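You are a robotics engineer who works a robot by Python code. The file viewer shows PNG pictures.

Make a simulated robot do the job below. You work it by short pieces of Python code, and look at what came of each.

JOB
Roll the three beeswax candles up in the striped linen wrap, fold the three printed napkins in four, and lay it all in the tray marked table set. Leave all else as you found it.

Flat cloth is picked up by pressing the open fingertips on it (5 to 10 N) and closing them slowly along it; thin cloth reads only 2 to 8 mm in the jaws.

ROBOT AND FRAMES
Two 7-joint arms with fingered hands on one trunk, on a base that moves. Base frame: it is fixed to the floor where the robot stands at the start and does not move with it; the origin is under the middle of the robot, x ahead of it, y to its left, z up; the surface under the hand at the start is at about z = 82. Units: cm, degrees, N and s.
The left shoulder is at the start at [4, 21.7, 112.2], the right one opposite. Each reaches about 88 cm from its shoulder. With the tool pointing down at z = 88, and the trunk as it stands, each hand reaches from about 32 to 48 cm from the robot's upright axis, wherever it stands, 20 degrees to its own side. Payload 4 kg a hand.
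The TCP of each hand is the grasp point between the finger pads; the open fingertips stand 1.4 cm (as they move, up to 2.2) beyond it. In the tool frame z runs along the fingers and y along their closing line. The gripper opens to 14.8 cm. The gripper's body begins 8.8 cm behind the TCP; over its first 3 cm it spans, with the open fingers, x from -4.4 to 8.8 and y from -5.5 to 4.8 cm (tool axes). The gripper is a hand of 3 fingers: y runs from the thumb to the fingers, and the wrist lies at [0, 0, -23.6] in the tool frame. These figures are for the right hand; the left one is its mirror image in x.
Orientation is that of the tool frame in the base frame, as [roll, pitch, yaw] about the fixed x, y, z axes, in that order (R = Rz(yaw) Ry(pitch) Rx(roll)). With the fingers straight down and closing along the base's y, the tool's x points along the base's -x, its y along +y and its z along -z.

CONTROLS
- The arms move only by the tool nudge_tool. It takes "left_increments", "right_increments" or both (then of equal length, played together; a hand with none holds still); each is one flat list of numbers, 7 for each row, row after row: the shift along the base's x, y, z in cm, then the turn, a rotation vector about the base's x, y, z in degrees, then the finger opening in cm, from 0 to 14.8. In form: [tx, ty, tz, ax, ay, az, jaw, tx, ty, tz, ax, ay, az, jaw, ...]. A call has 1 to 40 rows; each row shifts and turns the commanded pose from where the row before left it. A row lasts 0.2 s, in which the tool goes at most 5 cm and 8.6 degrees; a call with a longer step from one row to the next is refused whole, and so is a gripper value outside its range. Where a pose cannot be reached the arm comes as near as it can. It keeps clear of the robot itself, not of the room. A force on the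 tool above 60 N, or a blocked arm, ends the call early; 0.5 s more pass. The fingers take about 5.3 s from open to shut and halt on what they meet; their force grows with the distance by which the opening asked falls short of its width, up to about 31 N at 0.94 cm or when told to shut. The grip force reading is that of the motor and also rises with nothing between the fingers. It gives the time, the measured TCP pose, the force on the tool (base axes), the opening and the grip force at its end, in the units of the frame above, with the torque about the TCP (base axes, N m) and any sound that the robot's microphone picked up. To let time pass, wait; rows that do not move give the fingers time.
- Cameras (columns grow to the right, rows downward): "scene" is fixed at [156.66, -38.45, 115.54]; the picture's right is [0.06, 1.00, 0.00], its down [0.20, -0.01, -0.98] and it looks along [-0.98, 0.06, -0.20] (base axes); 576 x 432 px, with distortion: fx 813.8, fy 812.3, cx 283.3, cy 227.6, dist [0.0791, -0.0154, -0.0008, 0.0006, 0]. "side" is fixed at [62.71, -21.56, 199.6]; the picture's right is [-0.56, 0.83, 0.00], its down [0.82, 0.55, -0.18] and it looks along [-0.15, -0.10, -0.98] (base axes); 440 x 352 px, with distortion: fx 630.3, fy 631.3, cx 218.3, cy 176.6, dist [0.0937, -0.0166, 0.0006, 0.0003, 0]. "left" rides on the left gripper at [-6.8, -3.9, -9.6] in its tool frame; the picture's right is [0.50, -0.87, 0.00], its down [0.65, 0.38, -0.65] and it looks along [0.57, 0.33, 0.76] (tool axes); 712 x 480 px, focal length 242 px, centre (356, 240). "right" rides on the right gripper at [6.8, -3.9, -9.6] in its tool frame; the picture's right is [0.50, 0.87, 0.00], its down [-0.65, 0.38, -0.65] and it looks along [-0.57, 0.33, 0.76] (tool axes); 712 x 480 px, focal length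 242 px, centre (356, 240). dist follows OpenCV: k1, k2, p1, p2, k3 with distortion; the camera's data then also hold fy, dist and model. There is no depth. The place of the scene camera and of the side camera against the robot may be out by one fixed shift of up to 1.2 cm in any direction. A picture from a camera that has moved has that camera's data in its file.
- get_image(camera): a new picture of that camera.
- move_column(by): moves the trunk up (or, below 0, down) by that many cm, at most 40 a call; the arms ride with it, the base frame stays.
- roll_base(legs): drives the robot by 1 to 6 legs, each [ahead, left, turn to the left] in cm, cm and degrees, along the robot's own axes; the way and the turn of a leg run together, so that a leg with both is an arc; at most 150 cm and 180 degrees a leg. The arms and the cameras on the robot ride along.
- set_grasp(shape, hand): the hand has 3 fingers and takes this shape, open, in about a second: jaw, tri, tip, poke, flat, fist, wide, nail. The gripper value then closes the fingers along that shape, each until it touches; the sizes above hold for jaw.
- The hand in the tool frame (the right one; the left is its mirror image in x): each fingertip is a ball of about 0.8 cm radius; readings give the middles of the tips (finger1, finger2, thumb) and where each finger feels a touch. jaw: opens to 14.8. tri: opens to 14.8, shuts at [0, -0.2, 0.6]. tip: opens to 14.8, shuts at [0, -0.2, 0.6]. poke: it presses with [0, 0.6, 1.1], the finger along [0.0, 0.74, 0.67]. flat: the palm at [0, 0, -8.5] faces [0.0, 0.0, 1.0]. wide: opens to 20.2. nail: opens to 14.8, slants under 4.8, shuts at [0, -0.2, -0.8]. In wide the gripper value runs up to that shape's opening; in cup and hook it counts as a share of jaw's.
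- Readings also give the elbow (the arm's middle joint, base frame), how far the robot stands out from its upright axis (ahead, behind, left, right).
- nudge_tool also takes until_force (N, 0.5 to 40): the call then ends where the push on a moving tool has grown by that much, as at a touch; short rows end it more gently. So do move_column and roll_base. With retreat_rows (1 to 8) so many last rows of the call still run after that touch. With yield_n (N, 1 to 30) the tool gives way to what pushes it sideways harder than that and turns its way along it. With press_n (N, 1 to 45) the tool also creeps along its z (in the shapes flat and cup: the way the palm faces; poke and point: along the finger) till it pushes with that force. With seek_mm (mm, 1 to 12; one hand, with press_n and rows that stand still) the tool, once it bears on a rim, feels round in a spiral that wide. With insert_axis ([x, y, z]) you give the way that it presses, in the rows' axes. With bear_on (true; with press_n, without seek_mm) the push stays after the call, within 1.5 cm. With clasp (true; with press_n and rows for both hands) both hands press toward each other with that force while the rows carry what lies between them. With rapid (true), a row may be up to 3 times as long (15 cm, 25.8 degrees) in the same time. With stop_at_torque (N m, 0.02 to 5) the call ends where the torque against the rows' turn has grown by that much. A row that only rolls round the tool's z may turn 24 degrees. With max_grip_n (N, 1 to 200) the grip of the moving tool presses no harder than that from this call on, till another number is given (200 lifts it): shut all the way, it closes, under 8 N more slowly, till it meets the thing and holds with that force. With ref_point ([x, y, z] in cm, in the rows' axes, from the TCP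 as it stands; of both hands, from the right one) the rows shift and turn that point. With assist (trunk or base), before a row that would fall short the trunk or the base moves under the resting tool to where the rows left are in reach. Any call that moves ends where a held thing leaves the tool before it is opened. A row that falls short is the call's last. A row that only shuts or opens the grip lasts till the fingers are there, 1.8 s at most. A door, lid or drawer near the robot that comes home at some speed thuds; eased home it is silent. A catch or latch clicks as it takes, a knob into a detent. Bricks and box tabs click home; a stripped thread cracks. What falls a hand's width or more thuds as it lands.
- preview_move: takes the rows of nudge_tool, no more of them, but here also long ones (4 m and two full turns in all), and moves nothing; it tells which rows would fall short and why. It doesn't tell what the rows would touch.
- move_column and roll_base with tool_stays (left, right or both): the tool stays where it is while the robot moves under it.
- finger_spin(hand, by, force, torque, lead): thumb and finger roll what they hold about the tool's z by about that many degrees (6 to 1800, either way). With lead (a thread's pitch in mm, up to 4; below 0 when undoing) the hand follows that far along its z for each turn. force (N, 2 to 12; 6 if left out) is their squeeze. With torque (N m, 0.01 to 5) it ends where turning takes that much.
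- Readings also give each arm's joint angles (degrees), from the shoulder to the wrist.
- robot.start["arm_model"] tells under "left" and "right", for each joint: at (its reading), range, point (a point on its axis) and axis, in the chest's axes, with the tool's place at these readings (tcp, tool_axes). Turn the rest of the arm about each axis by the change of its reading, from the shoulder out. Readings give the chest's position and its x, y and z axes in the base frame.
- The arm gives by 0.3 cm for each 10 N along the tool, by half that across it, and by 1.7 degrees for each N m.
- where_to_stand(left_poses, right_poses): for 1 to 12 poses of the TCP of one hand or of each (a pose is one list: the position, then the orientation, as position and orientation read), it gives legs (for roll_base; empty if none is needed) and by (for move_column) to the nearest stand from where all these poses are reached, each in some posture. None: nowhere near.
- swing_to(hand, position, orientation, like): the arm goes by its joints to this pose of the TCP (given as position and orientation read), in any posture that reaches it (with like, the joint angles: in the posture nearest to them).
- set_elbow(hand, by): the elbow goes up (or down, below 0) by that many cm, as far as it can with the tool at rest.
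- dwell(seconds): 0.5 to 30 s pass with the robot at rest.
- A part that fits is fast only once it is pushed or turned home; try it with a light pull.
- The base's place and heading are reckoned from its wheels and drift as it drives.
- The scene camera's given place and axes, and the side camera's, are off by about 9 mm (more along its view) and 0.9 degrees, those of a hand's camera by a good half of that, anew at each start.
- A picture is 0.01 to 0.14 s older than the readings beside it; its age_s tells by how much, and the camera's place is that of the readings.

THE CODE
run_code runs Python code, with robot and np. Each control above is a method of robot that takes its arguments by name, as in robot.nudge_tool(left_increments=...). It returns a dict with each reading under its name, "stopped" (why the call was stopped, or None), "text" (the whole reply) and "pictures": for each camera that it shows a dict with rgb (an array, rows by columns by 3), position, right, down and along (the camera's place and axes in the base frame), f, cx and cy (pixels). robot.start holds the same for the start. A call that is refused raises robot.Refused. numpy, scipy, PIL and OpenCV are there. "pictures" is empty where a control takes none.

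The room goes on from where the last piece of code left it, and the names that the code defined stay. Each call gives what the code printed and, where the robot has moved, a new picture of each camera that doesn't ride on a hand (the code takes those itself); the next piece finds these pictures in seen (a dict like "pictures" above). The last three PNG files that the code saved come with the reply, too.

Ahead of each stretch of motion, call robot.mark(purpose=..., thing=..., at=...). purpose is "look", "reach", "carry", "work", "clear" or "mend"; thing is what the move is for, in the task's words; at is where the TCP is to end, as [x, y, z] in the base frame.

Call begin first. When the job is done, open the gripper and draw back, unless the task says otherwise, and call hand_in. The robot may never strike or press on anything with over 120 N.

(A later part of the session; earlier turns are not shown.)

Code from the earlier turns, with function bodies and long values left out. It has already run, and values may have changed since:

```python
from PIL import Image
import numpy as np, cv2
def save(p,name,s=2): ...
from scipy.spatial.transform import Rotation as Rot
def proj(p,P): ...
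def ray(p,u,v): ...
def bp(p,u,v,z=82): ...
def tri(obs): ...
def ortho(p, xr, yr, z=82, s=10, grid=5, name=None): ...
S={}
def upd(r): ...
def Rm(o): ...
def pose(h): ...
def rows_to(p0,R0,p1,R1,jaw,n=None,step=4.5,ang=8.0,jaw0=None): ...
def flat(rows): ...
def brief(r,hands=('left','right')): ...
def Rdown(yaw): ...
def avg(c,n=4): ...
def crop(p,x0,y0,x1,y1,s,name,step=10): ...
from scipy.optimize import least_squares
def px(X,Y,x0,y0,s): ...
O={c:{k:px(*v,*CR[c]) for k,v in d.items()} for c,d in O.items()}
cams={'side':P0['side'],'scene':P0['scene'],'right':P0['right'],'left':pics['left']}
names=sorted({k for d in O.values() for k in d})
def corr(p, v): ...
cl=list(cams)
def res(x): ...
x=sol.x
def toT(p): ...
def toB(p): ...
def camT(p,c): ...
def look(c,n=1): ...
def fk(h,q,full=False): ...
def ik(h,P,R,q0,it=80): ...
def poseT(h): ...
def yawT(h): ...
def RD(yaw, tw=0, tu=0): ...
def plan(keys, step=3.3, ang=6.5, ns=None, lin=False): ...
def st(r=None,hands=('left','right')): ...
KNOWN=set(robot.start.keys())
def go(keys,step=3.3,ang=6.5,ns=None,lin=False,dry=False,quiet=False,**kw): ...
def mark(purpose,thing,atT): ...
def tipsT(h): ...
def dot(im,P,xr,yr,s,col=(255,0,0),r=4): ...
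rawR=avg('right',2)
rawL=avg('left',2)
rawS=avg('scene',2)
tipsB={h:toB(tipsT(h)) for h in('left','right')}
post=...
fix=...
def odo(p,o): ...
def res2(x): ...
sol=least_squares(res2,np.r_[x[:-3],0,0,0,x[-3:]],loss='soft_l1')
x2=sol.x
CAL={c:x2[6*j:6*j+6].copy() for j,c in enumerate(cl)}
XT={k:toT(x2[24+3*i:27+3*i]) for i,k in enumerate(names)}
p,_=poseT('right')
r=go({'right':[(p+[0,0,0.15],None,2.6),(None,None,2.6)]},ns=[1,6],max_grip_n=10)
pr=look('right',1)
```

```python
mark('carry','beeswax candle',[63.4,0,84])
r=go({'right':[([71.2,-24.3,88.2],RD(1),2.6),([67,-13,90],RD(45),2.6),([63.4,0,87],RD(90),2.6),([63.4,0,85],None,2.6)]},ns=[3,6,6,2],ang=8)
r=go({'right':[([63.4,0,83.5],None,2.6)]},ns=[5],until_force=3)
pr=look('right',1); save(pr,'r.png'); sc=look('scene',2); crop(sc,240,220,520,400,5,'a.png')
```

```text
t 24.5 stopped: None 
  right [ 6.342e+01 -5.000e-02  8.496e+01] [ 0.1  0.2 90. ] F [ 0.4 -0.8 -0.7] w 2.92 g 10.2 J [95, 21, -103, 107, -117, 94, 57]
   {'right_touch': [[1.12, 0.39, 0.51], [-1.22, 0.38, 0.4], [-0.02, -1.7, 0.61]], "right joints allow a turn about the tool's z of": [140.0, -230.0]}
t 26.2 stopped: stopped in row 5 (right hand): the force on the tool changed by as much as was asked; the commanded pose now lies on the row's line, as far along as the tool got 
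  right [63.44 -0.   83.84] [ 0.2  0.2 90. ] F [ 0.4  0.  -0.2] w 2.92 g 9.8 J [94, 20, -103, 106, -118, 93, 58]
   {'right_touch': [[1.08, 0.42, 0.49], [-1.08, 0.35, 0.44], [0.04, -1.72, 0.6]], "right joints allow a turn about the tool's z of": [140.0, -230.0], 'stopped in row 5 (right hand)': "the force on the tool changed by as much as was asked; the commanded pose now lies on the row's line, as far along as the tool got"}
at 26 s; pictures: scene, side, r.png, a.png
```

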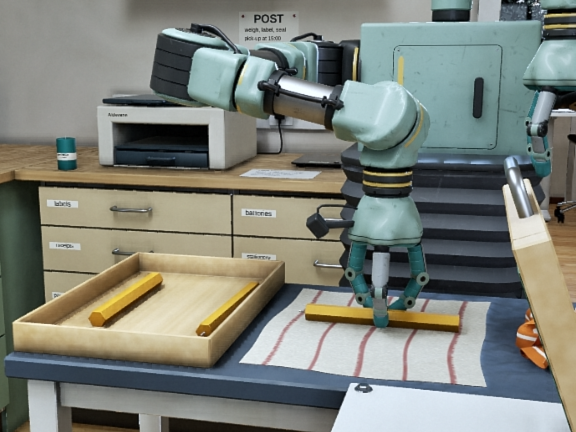

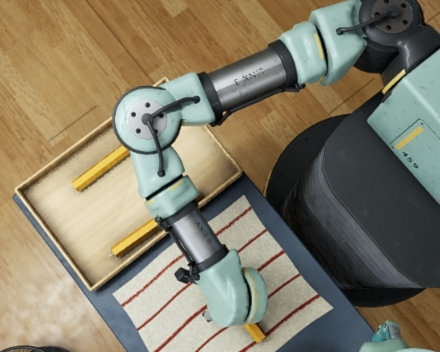

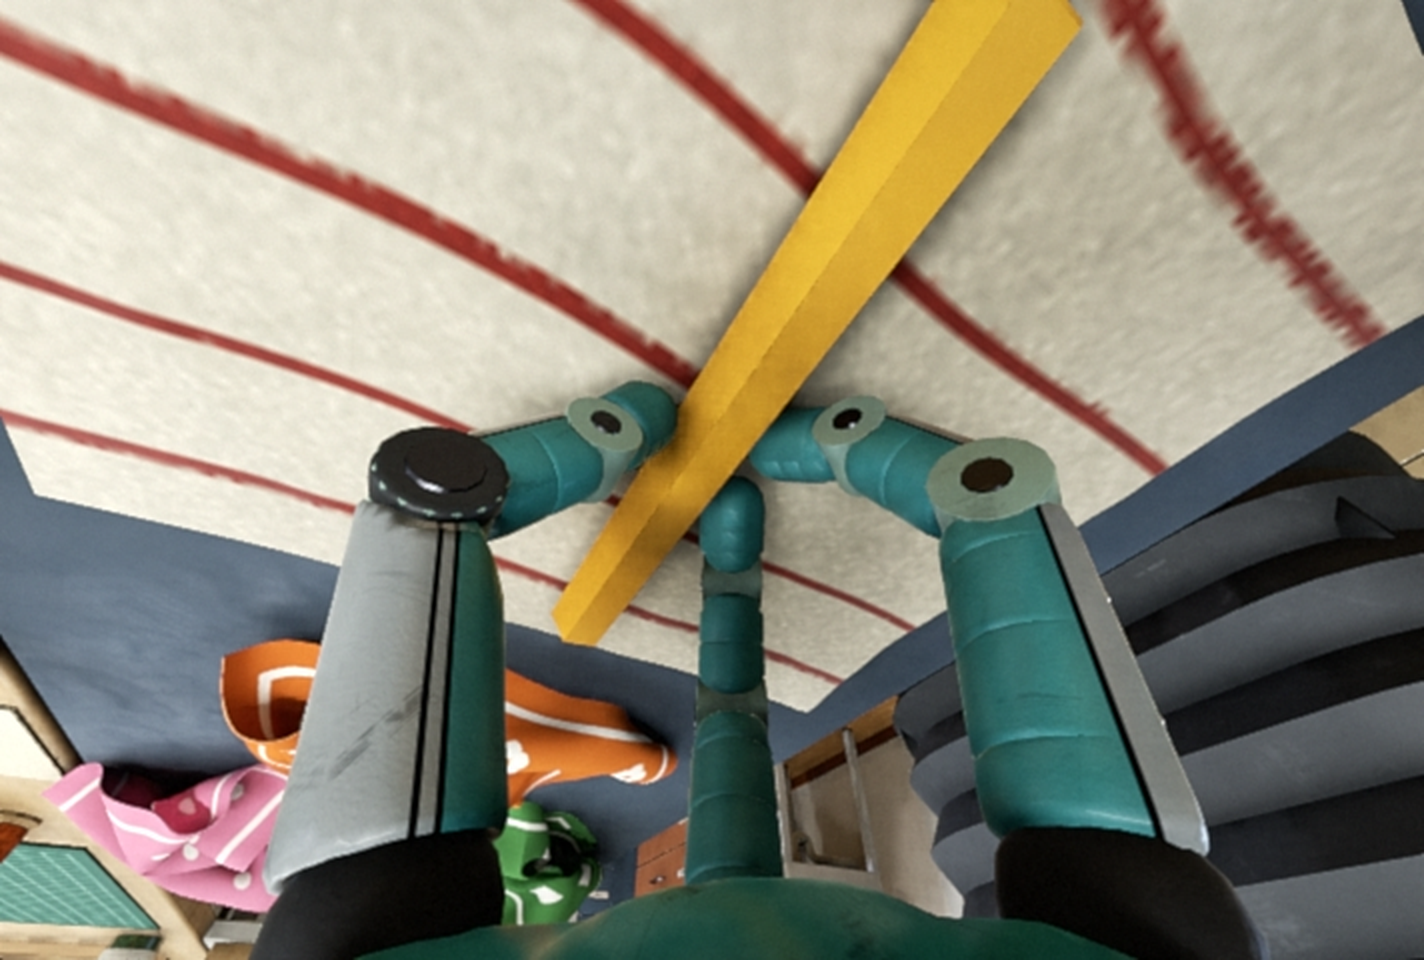

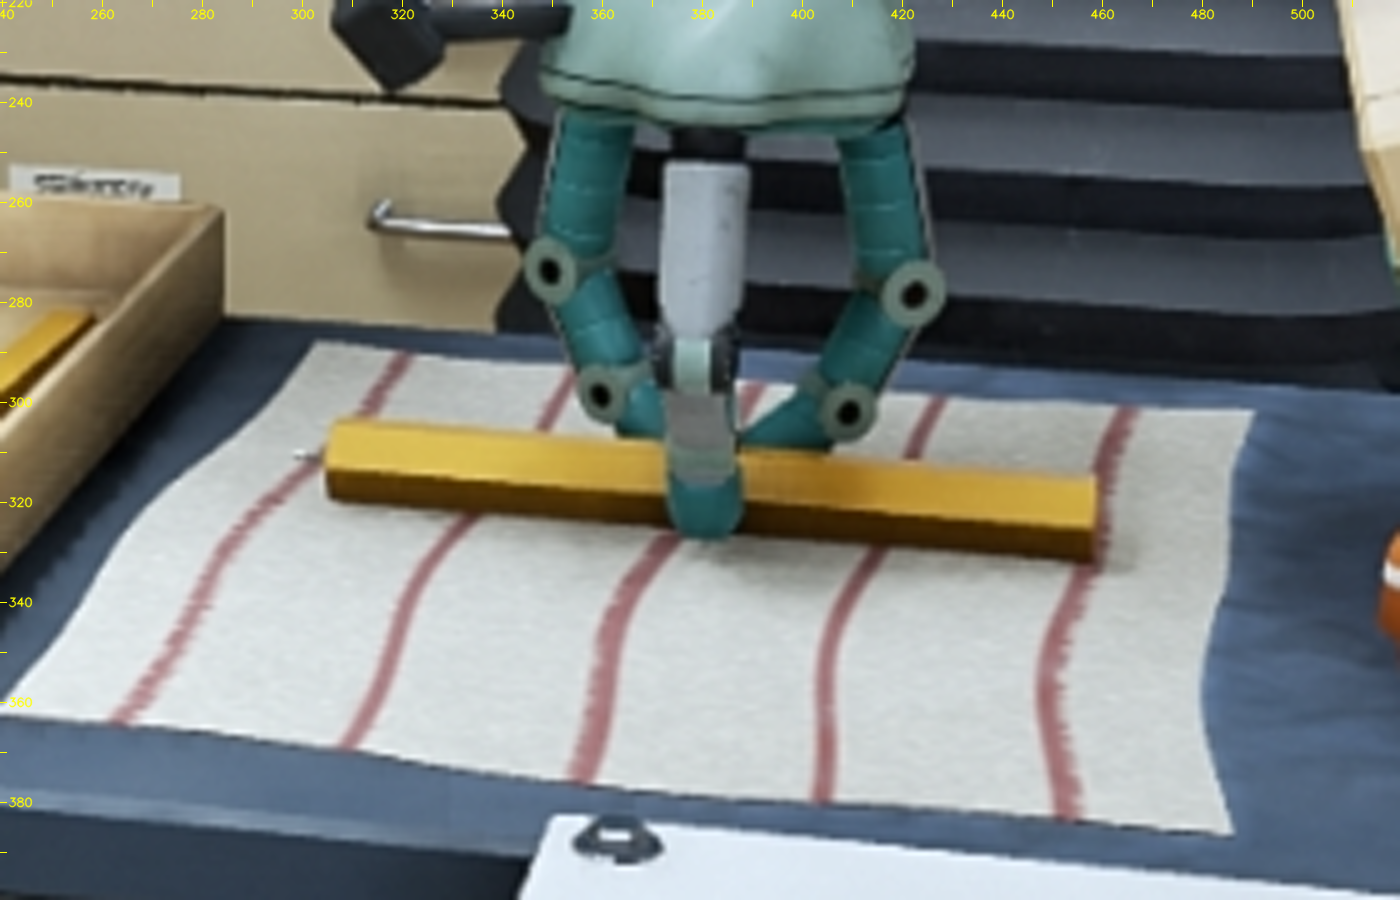

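```python
np.set_printoptions(suppress=True,precision=2)
KNOWN|={'left_mean force','right_mean force',"right joints allow a turn about the tool's z of","left joints allow a turn about the tool's z of"}
mark('clear','beeswax candle',[63.4,0,88])
r=go({'right':[([63.44,0,84.1],None,5.2),([63.4,-0.5,88.5],None,5.2)]},ns=[5,2],quiet=True)
mark('reach','beeswax candle',[64.85,-32.9,84])
r=go({'right':[([64,-17,90.5],RD(45),5.2),([64.85,-32.9,87.5],RD(0.3),5.2)]},ns=[6,6],ang=8)
pr=look('right',1); sd=look('side',2); sc=look('scene',2)
im=ortho(pr,(52,80),(-42,-14),z=84.37,s=30,grid=2)
for t in tipsT('right'): dot(im,t,(52,80),(-42,-14),30,r=24)
Image.fromarray(im).save('o1.png'); ortho(sd,(46,84),(-18,18),z=84.1,s=24,grid=2,name='o2.png')
```

```text
t 31.8 stopped: None 
  right [ 64.9  -33.03  87.49] [-0.3  0.1  0.5] F [ 0.5 -0.8  0.3] w 5.18 g 0.0 J [96, 64, -100, 104, -121, 103, 97]
at 32 s; pictures: scene, side, o1.png, o2.png
```

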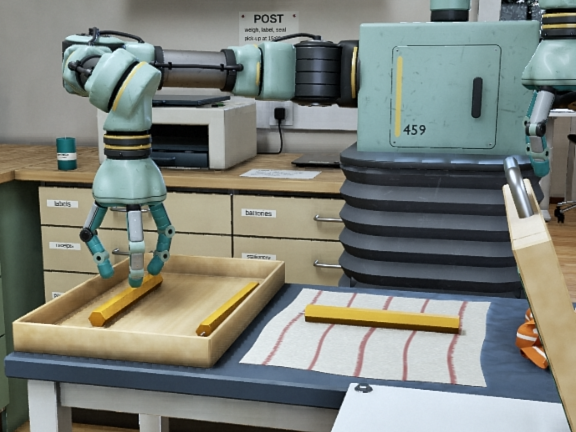

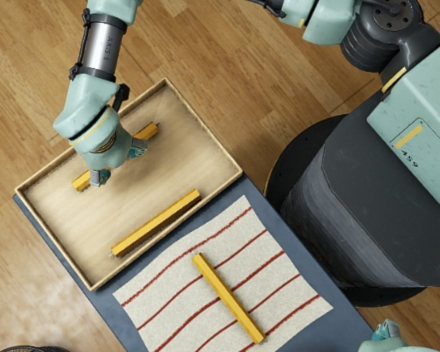

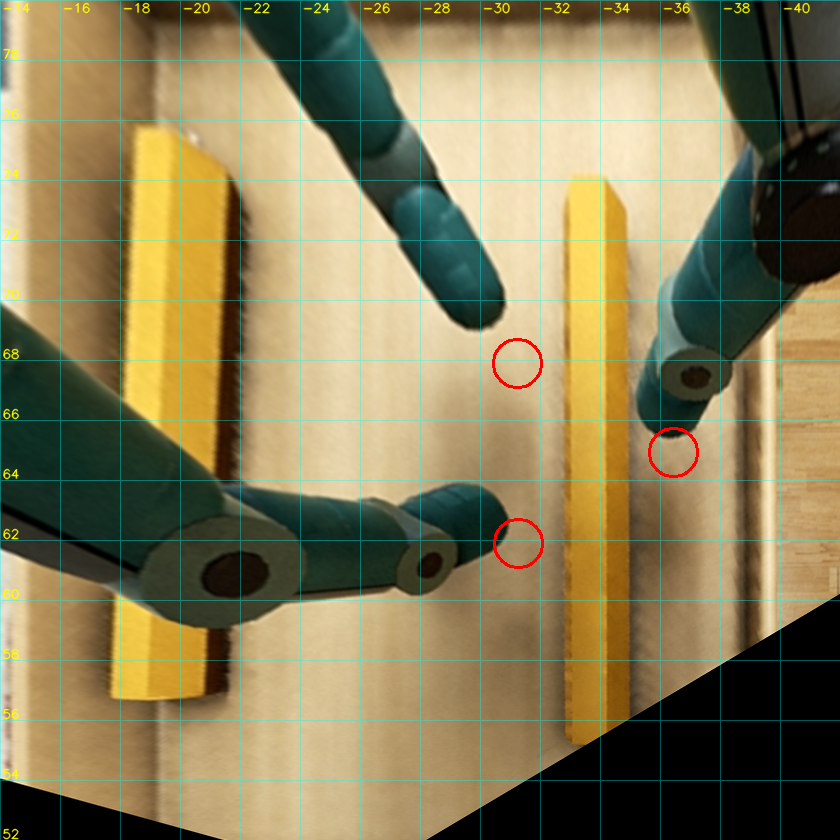

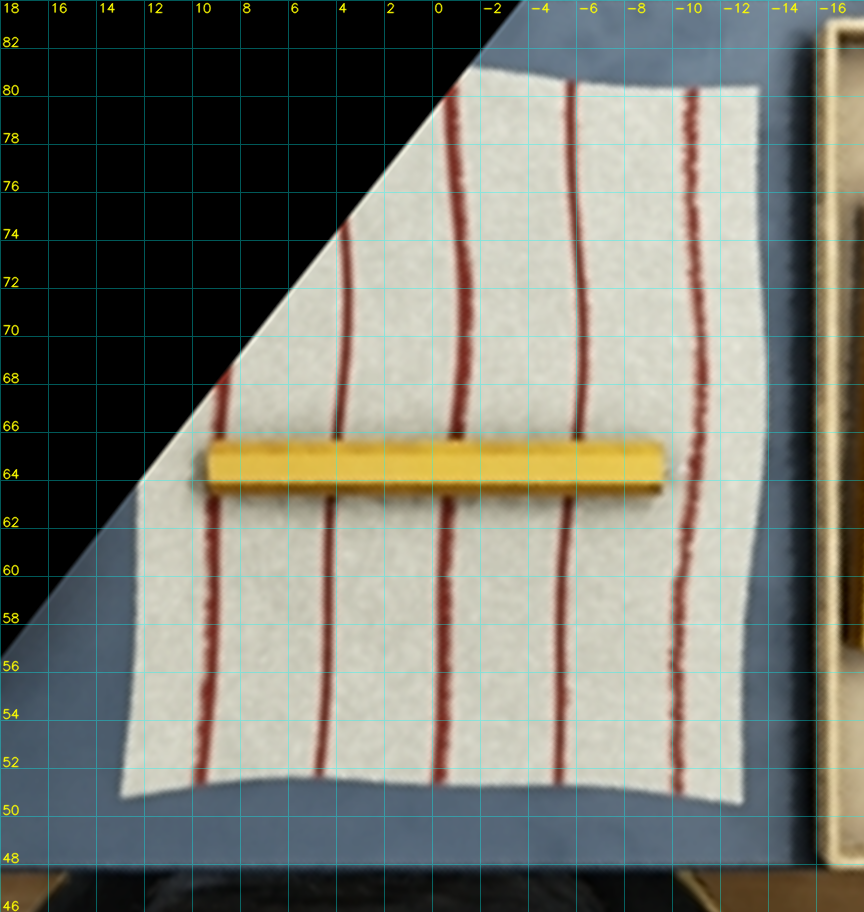

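```python
mark('reach','beeswax candle',[64.8,-32.95,84])
r=go({'right':[([64.8,-32.95,84.05],RD(0),5.2)]},ns=[4],quiet=True)
r=go({'right':[([64.8,-32.95,84.1],None,2.6)]},ns=[7],max_grip_n=10); print(S['right_fingertips'])
assert S['right_width']>2.7
mark('carry','beeswax candle',[61.25,0,83.9])
r=go({'right':[([64.6,-32,88.2],RD(1),2.6),([62,-16,90],RD(45,-14),2.6),([60.6,0,87],RD(90,-33),2.6),([61.2,0,85],None,2.6)]},ns=[3,6,7,2],ang=8)
pr=look('right',1); save(pr,'r.png'); sc=look('scene',2); crop(sc,240,220,520,400,5,'a.png')
```

```text
t 36.0 stopped: None 
  right [ 64.78 -32.84  84.14] [-0.2  0.2 -0.1] F [-0.4 -0.2  2. ] w 2.98 g 10.3 J [92, 64, -101, 104, -121, 97, 101]
   {'right_touch': [[1.15, 0.55, 0.53], [-1.18, 0.43, 0.51], [-0.02, -1.69, 0.53]]}
[[1.19, 1.09, 0.26], [-1.18, 1.03, 0.22], [0.07, -2.17, 0.52]]
t 40.6 stopped: None 
  right [61.26  0.07 85.01] [-32.5  -0.2  90.1] F [ 1.3 -0.3  0.4] w 2.96 g 10.0 J [100, 14, -117, 135, -161, 102, 96]
   {'right_touch': [[1.11, 0.55, 0.58], [-1.0, 0.54, 0.58], [0.04, -1.55, 0.6]]}
at 41 s; pictures: scene, side, r.png, a.png
```

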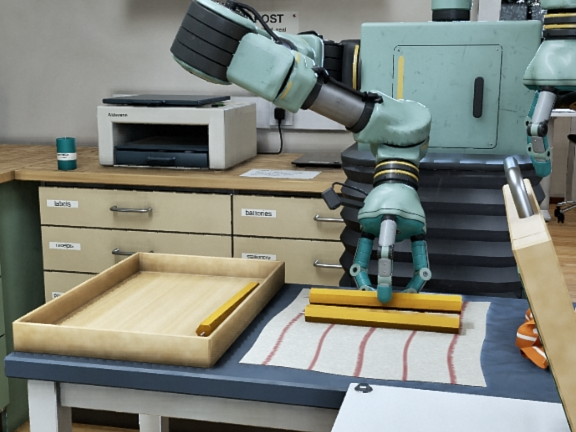

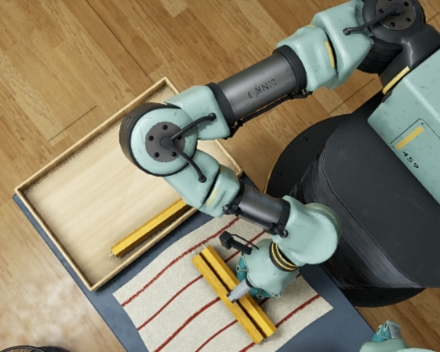

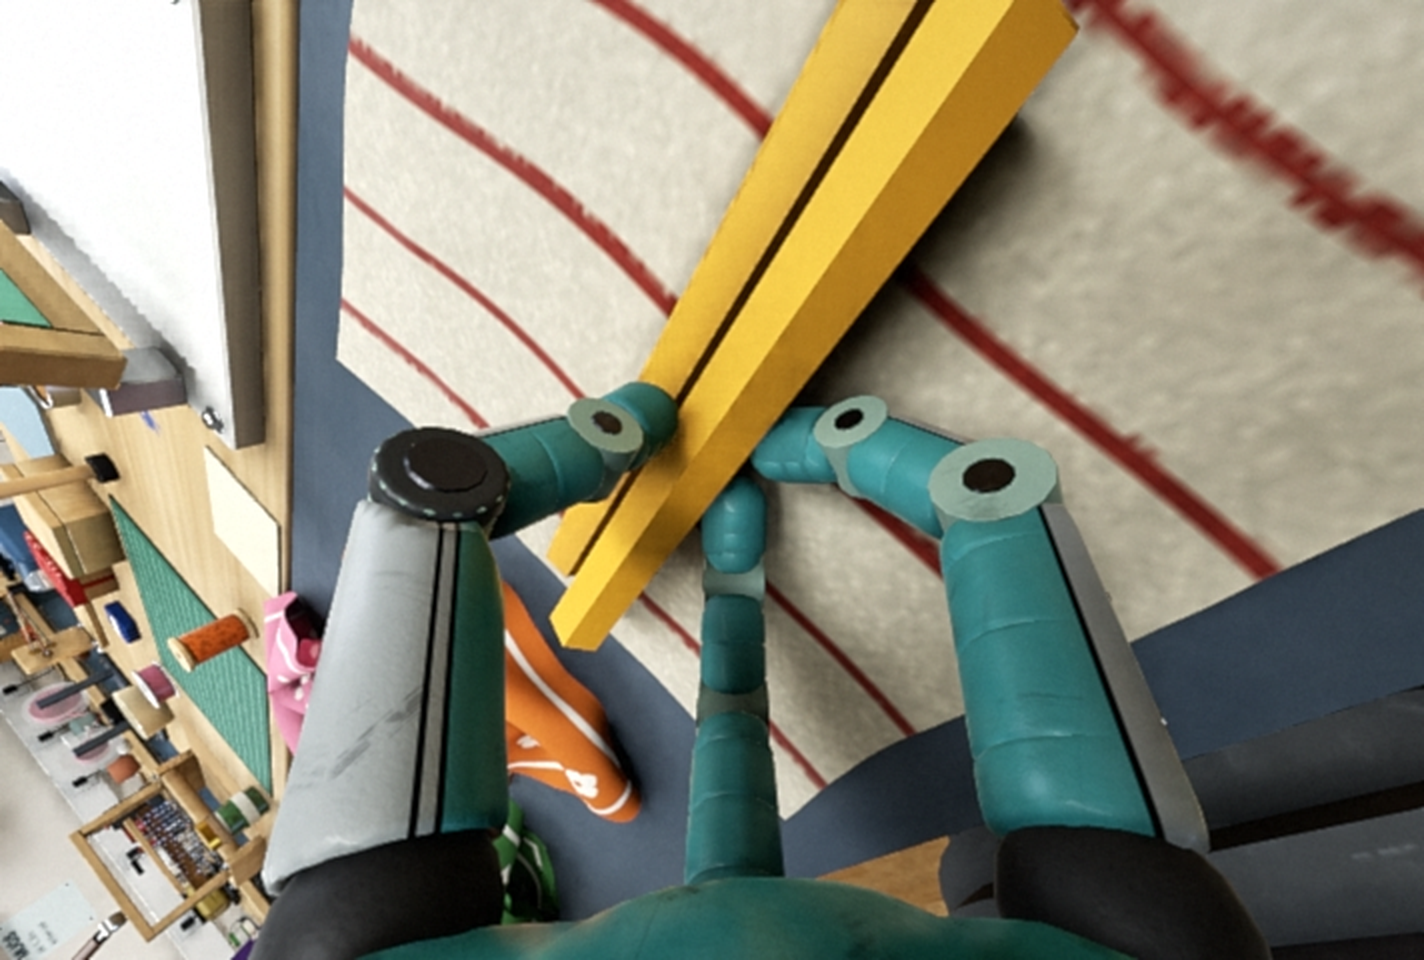

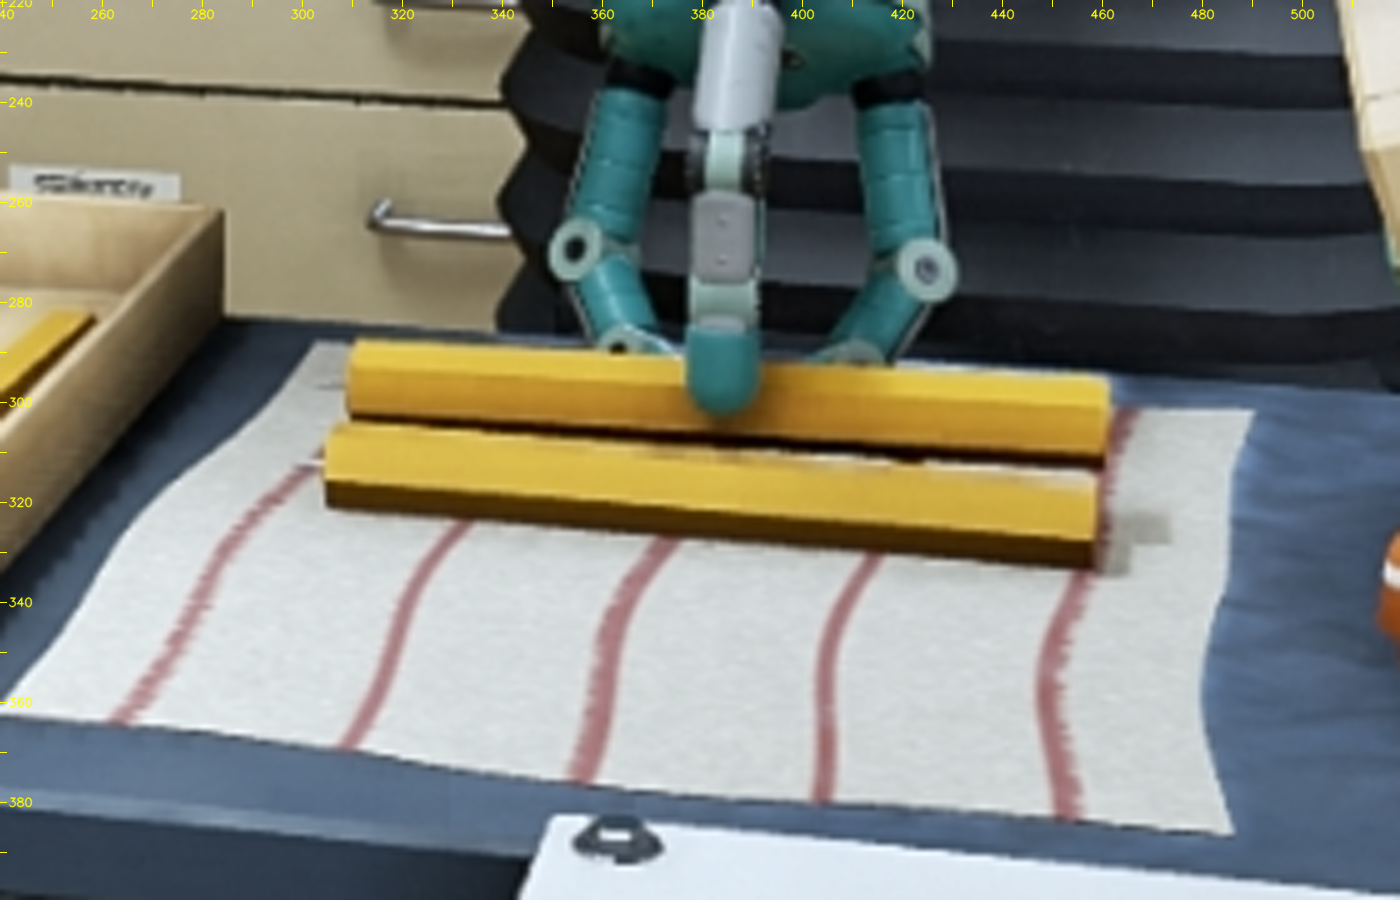

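```python
r=go({'right':[([61.25,0,83.7],None,2.6)]},ns=[5],until_force=3)
p,_=poseT('right')
mark('clear','beeswax candle',[60,-2,89])
r=go({'right':[(p+[0,0,0.15],None,3.4),(p+[-0.1,0,0.9],None,4.6),(p+[-1,-1,5.5],RD(90,-25),5.2)]},ns=[2,3,3])
sd=look('side',2); sc=look('scene',2); pr=look('right'); save(pr,'r.png')
crop(sc,240,220,520,400,5,'a.png'); ortho(sd,(46,84),(-24,18),z=84.3,s=24,grid=2,name='o2.png')
```

```text
t 42.4 stopped: stopped in row 5 (right hand): the force on the tool changed by as much as was asked; the commanded pose now lies on the row's line, as far along as the tool got 
  right [61.26 -0.09 83.95] [-32.6  -0.2  90.1] F [-0.2 -0.6  1.5] w 2.96 g 10.4 J [98, 14, -119, 134, -163, 102, 97]
   {'right_touch': [[1.11, 0.48, 0.53], [-1.07, 0.47, 0.37], [0.04, -1.83, 0.69]], 'stopped in row 5 (right hand)': "the force on the tool changed by as much as was asked; the commanded pose now lies on the row's line, as far along as the tool got"}
t 45.0 stopped: None 
  right [60.19 -1.07 89.43] [-24.9  -0.2  90.1] F [ 1.1 -0.3 -1. ] w 5.12 g 0.0 J [104, 20, -108, 135, -144, 99, 88]
at 45 s; pictures: scene, side, r.png, a.png, o2.png
```

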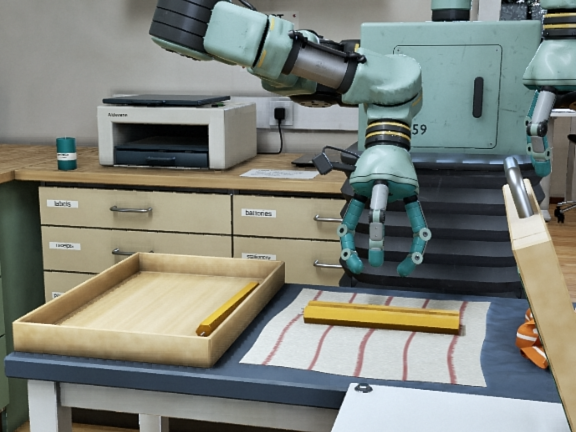

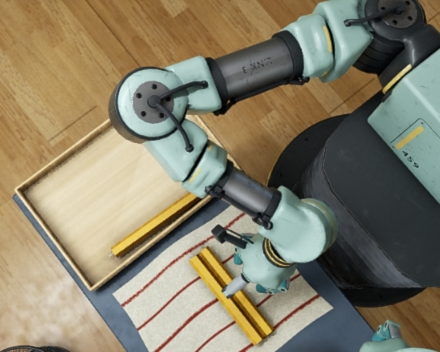

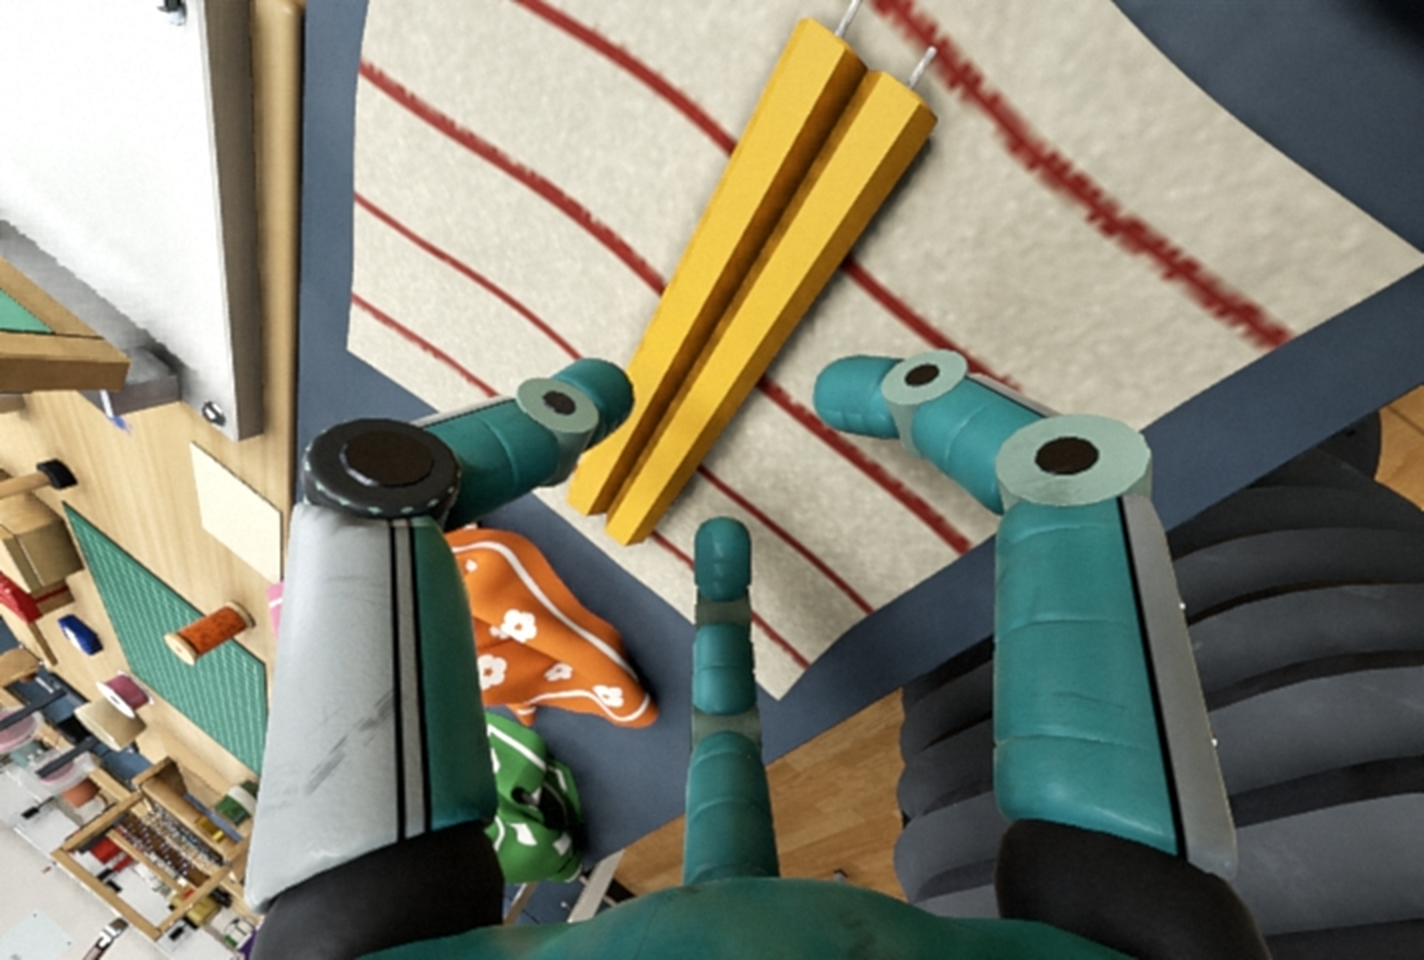

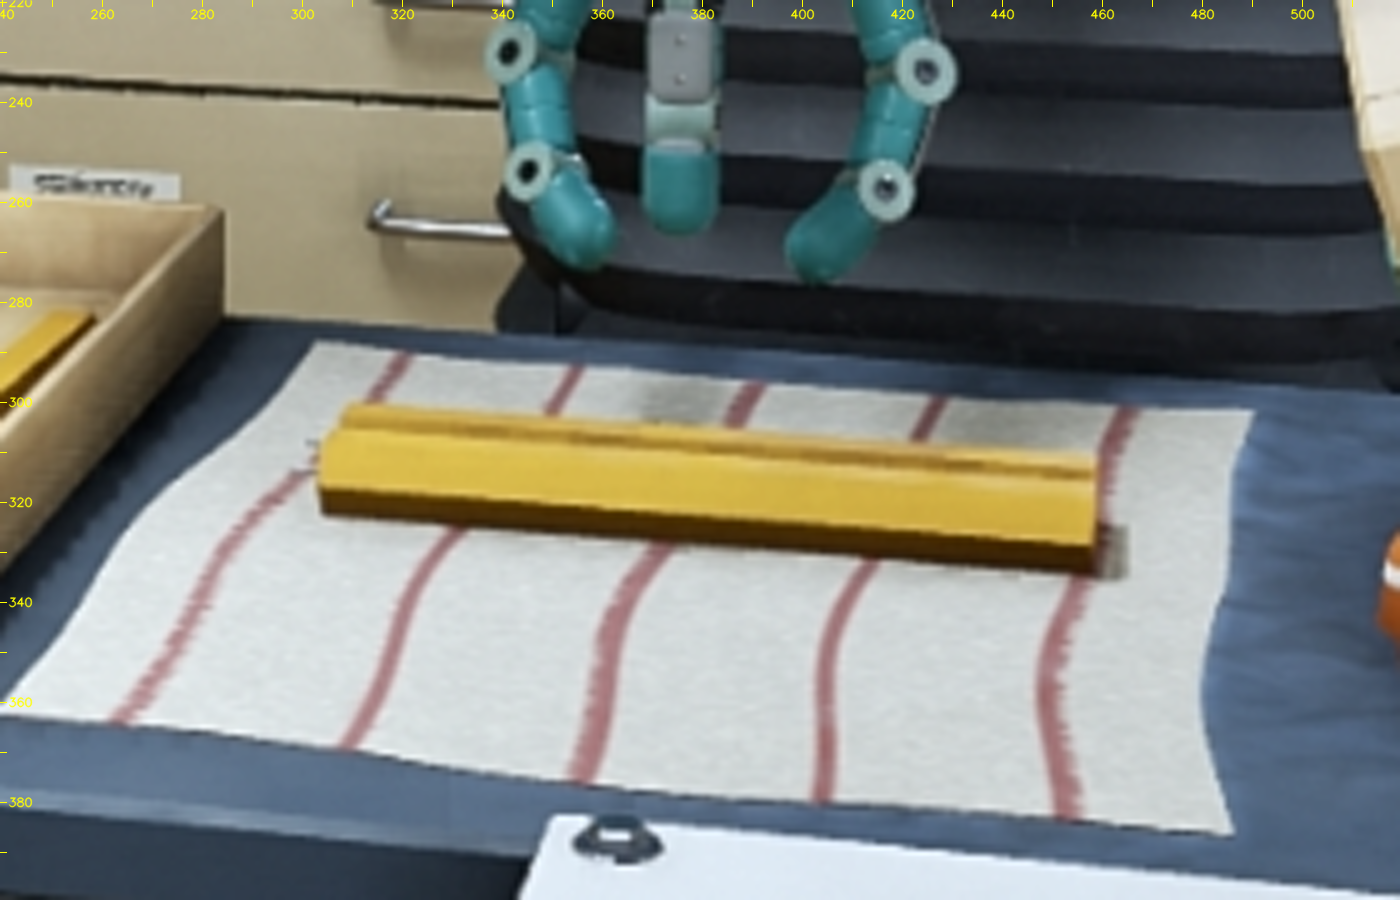

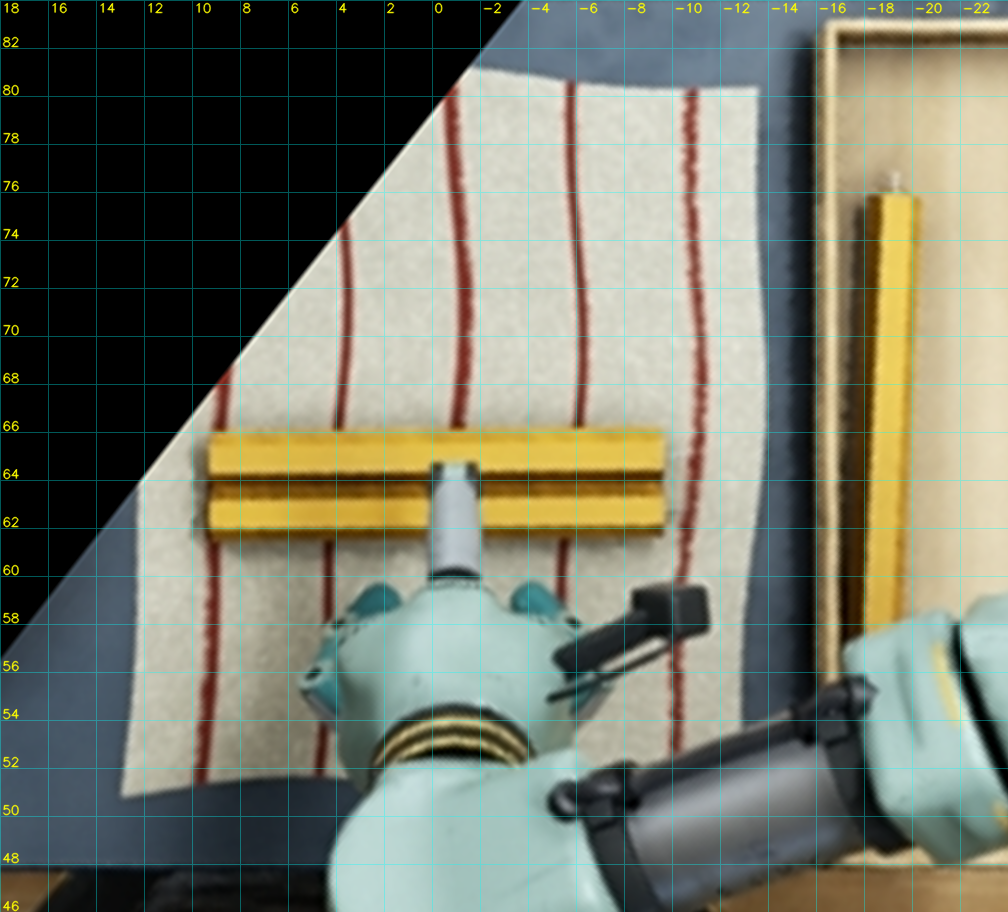

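```python
mark('reach','beeswax candle',[66.4,-19.5,85.6])
r=go({'right':[([63.5,-12,90.5],RD(40,-10),5.2),([66.4,-19.55,87.2],RD(-1),5.2)]},ns=[7,6],ang=8)
pr=look('right',1)
im=ortho(pr,(54,80),(-30,-10),z=84.37,s=36,grid=2)
for t in tipsT('right'): dot(im,t,(54,80),(-30,-10),36,r=29)
im2=ortho(pr,(54,80),(-30,-10),z=85.37,s=36,grid=2)
for t in tipsT('right'): dot(im2,t,(54,80),(-30,-10),36,r=29)
Image.fromarray(np.hstack([im,im2])).save('o1.png'); print(tipsT('right'))
```

```text
t 48.8 stopped: None 
  right [ 66.48 -19.63  87.19] [-0.2  0.3 -1. ] F [ 1.3 -1.2 -0.6] w 5.12 g 0.1 J [92, 48, -95, 107, -123, 104, 118]
[[ 63.62 -17.93  86.62]
 [ 69.41 -17.99  86.52]
 [ 66.37 -23.07  86.59]]
at 49 s; pictures: scene, side, o1.png
```

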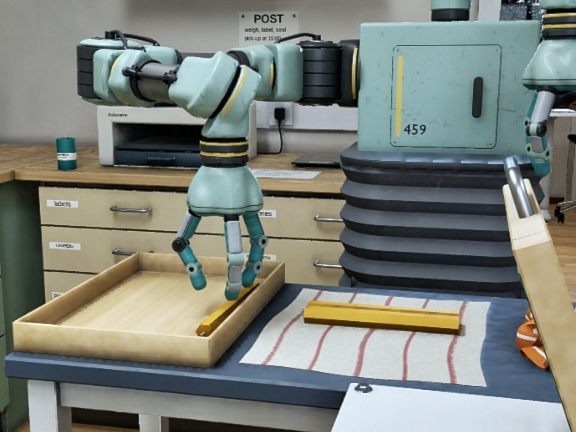

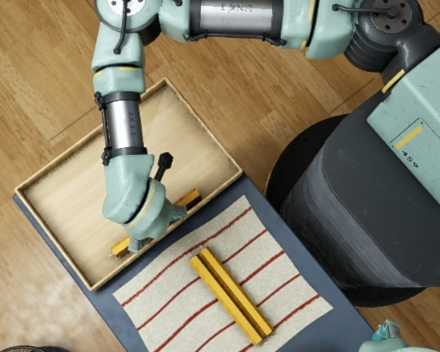

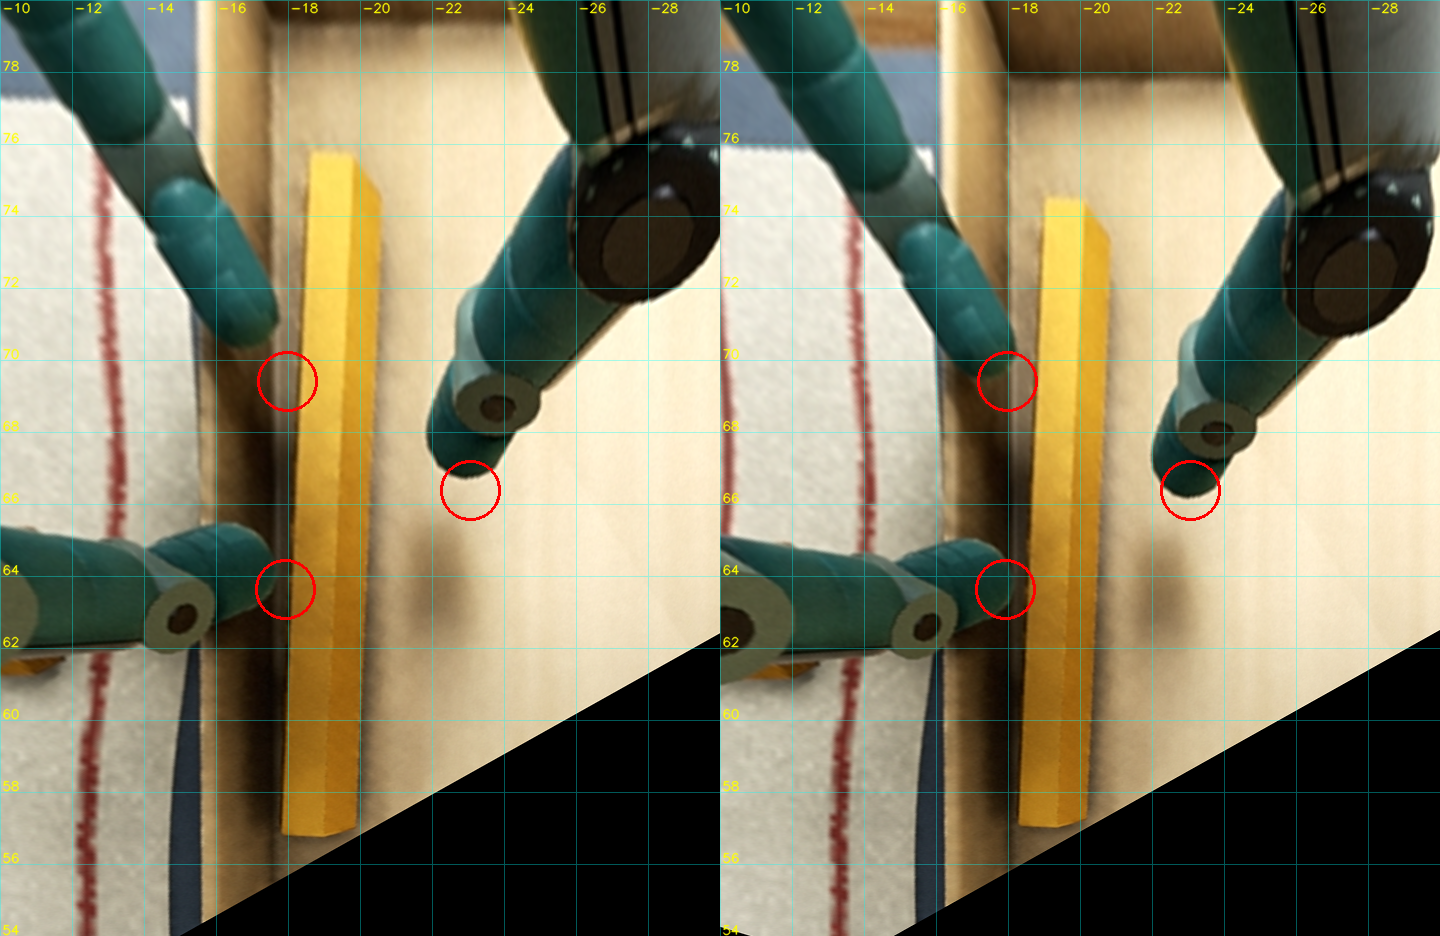

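```python
r=go({'right':[([66.4,-19.35,86.1],RD(-2),5.2),([66.4,-19.35,85.3],None,5.2)]},ns=[2,3],until_force=3,lin=True)
p,_=poseT('right')
mark('work','beeswax candle',[66.4,-23,84.05])
r=go({'right':[([66.4,-20.6,p[2]-0.15],None,5.2),([66.4,-22,84.6],RD(-1),5.2),([66.4,-23,84.05],RD(0),5.2)]},ns=[4,3,3],lin=True)
pr=look('right',1)
im=ortho(pr,(54,80),(-32,-10),z=84.37,s=36,grid=2)
for t in tipsT('right'): dot(im,t,(54,80),(-32,-10),36,r=29)
Image.fromarray(im).save('o1.png')
```

```text
t 50.4 stopped: stopped in row 5 (right hand): the force on the tool changed by as much as was asked; the commanded pose now lies on the row's line, as far along as the tool got 
  right [ 66.37 -19.36  85.92] [-0.1 -0.1 -2. ] F [ 0.3 -2.2  0.3] w 5.08 g 0.1 J [90, 48, -95, 108, -124, 103, 120]
   {'right_touch': [[3.38, 2.49, 0.37], None, None], 'stopped in row 5 (right hand)': "the force on the tool changed by as much as was asked; the commanded pose now lies on the row's line, as far along as the tool got"}
t 52.8 stopped: None 
  right [ 66.45 -22.99  84.07] [ 0.2  0.1 -0.4] F [ 0.6 -0.2  1.1] w 5.12 g 0.1 J [88, 52, -96, 106, -124, 100, 114]
at 53 s; pictures: scene, side, o1.png
```

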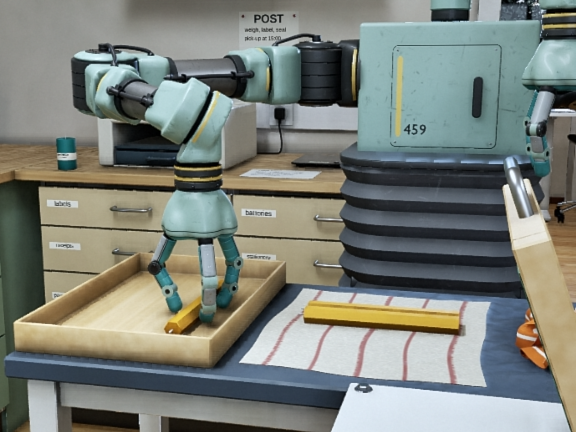

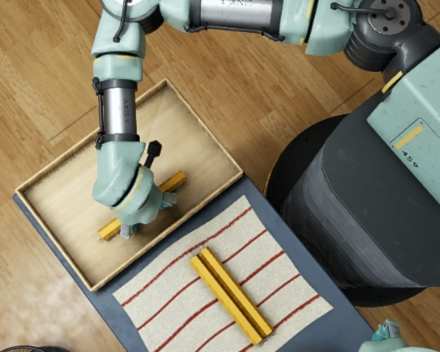

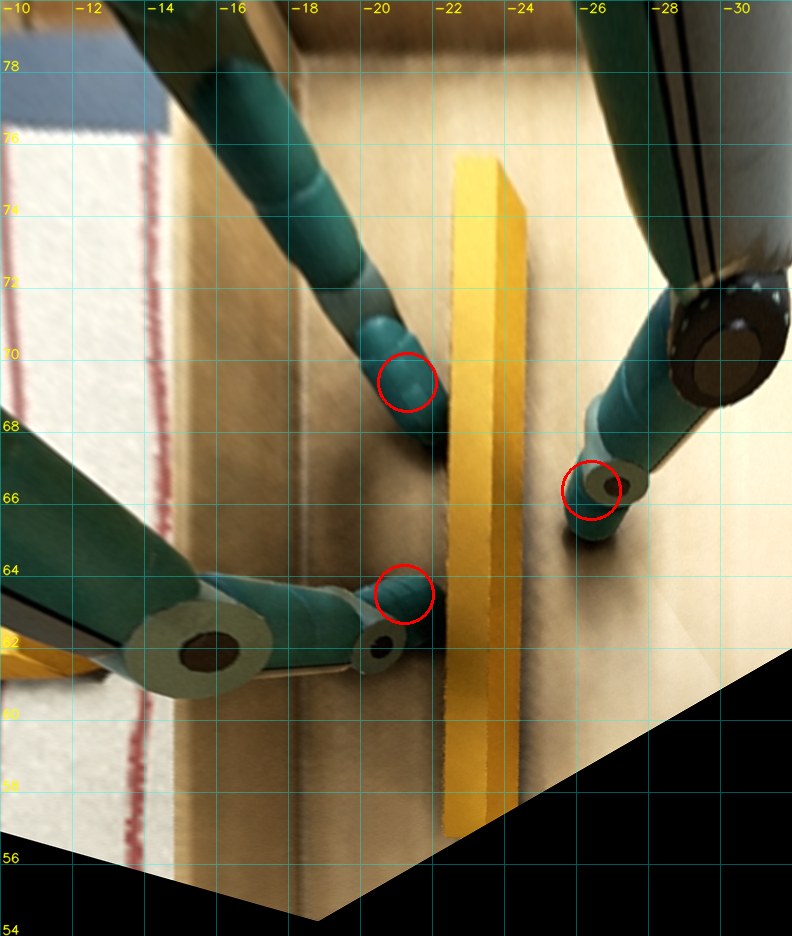

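```python
r=go({'right':[([66.35,-22.7,84.1],None,2.6)]},ns=[7],max_grip_n=10); print(S['right_fingertips'])
assert S['right_width']>2.7
mark('carry','beeswax candle',[63.25,0,85.5])
r=go({'right':[([66.2,-22.5,88.2],RD(1),2.6),([64.5,-11,90],RD(45),2.6),([63.25,0,88],RD(90),2.6),([63.25,0,86.4],None,2.6)]},ns=[3,6,6,2],ang=8)
r=go({'right':[([63.25,0,85.2],None,2.6)]},ns=[5],until_force=3)
sc=look('scene',2); pr=look('right'); save(pr,'r.png'); crop(sc,240,220,520,400,5,'a.png')
```

```text
t 54.9 stopped: None 
  right [ 66.35 -22.71  84.02] [ 0.2  0.1 -0.3] F [ 0.7 -0.6  0.3] w 2.92 g 10.1 J [88, 52, -96, 106, -124, 100, 114]
   {'right_touch': [[1.16, 0.2, 0.19], [-1.18, 0.44, 0.18], [-0.07, -1.71, 0.57]]}
[[1.15, 0.95, 0.12], [-1.08, 0.82, 0.23], [-0.04, -2.29, 0.64]]
t 59.2 stopped: None 
  right [63.25  0.13 86.46] [-0.1 -0.1 90. ] F [ 0.2 -0.6 -0.5] w 2.92 g 9.7 J [95, 21, -100, 107, -118, 97, 56]
   {'right_touch': [[1.19, 0.28, 0.23], [-1.12, 0.45, 0.24], [-0.03, -1.71, 0.58]]}
t 60.8 stopped: None 
  right [63.21 -0.15 85.22] [-0.1 -0.1 90. ] F [ 0.9 -1.  -0.6] w 2.92 g 10.0 J [94, 21, -101, 108, -119, 96, 57]
   {'right_touch': [[1.21, 0.33, 0.2], [-1.15, 0.39, 0.13], [-0.07, -1.72, 0.65]]}
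at 61 s; pictures: scene, side, r.png, a.png
```

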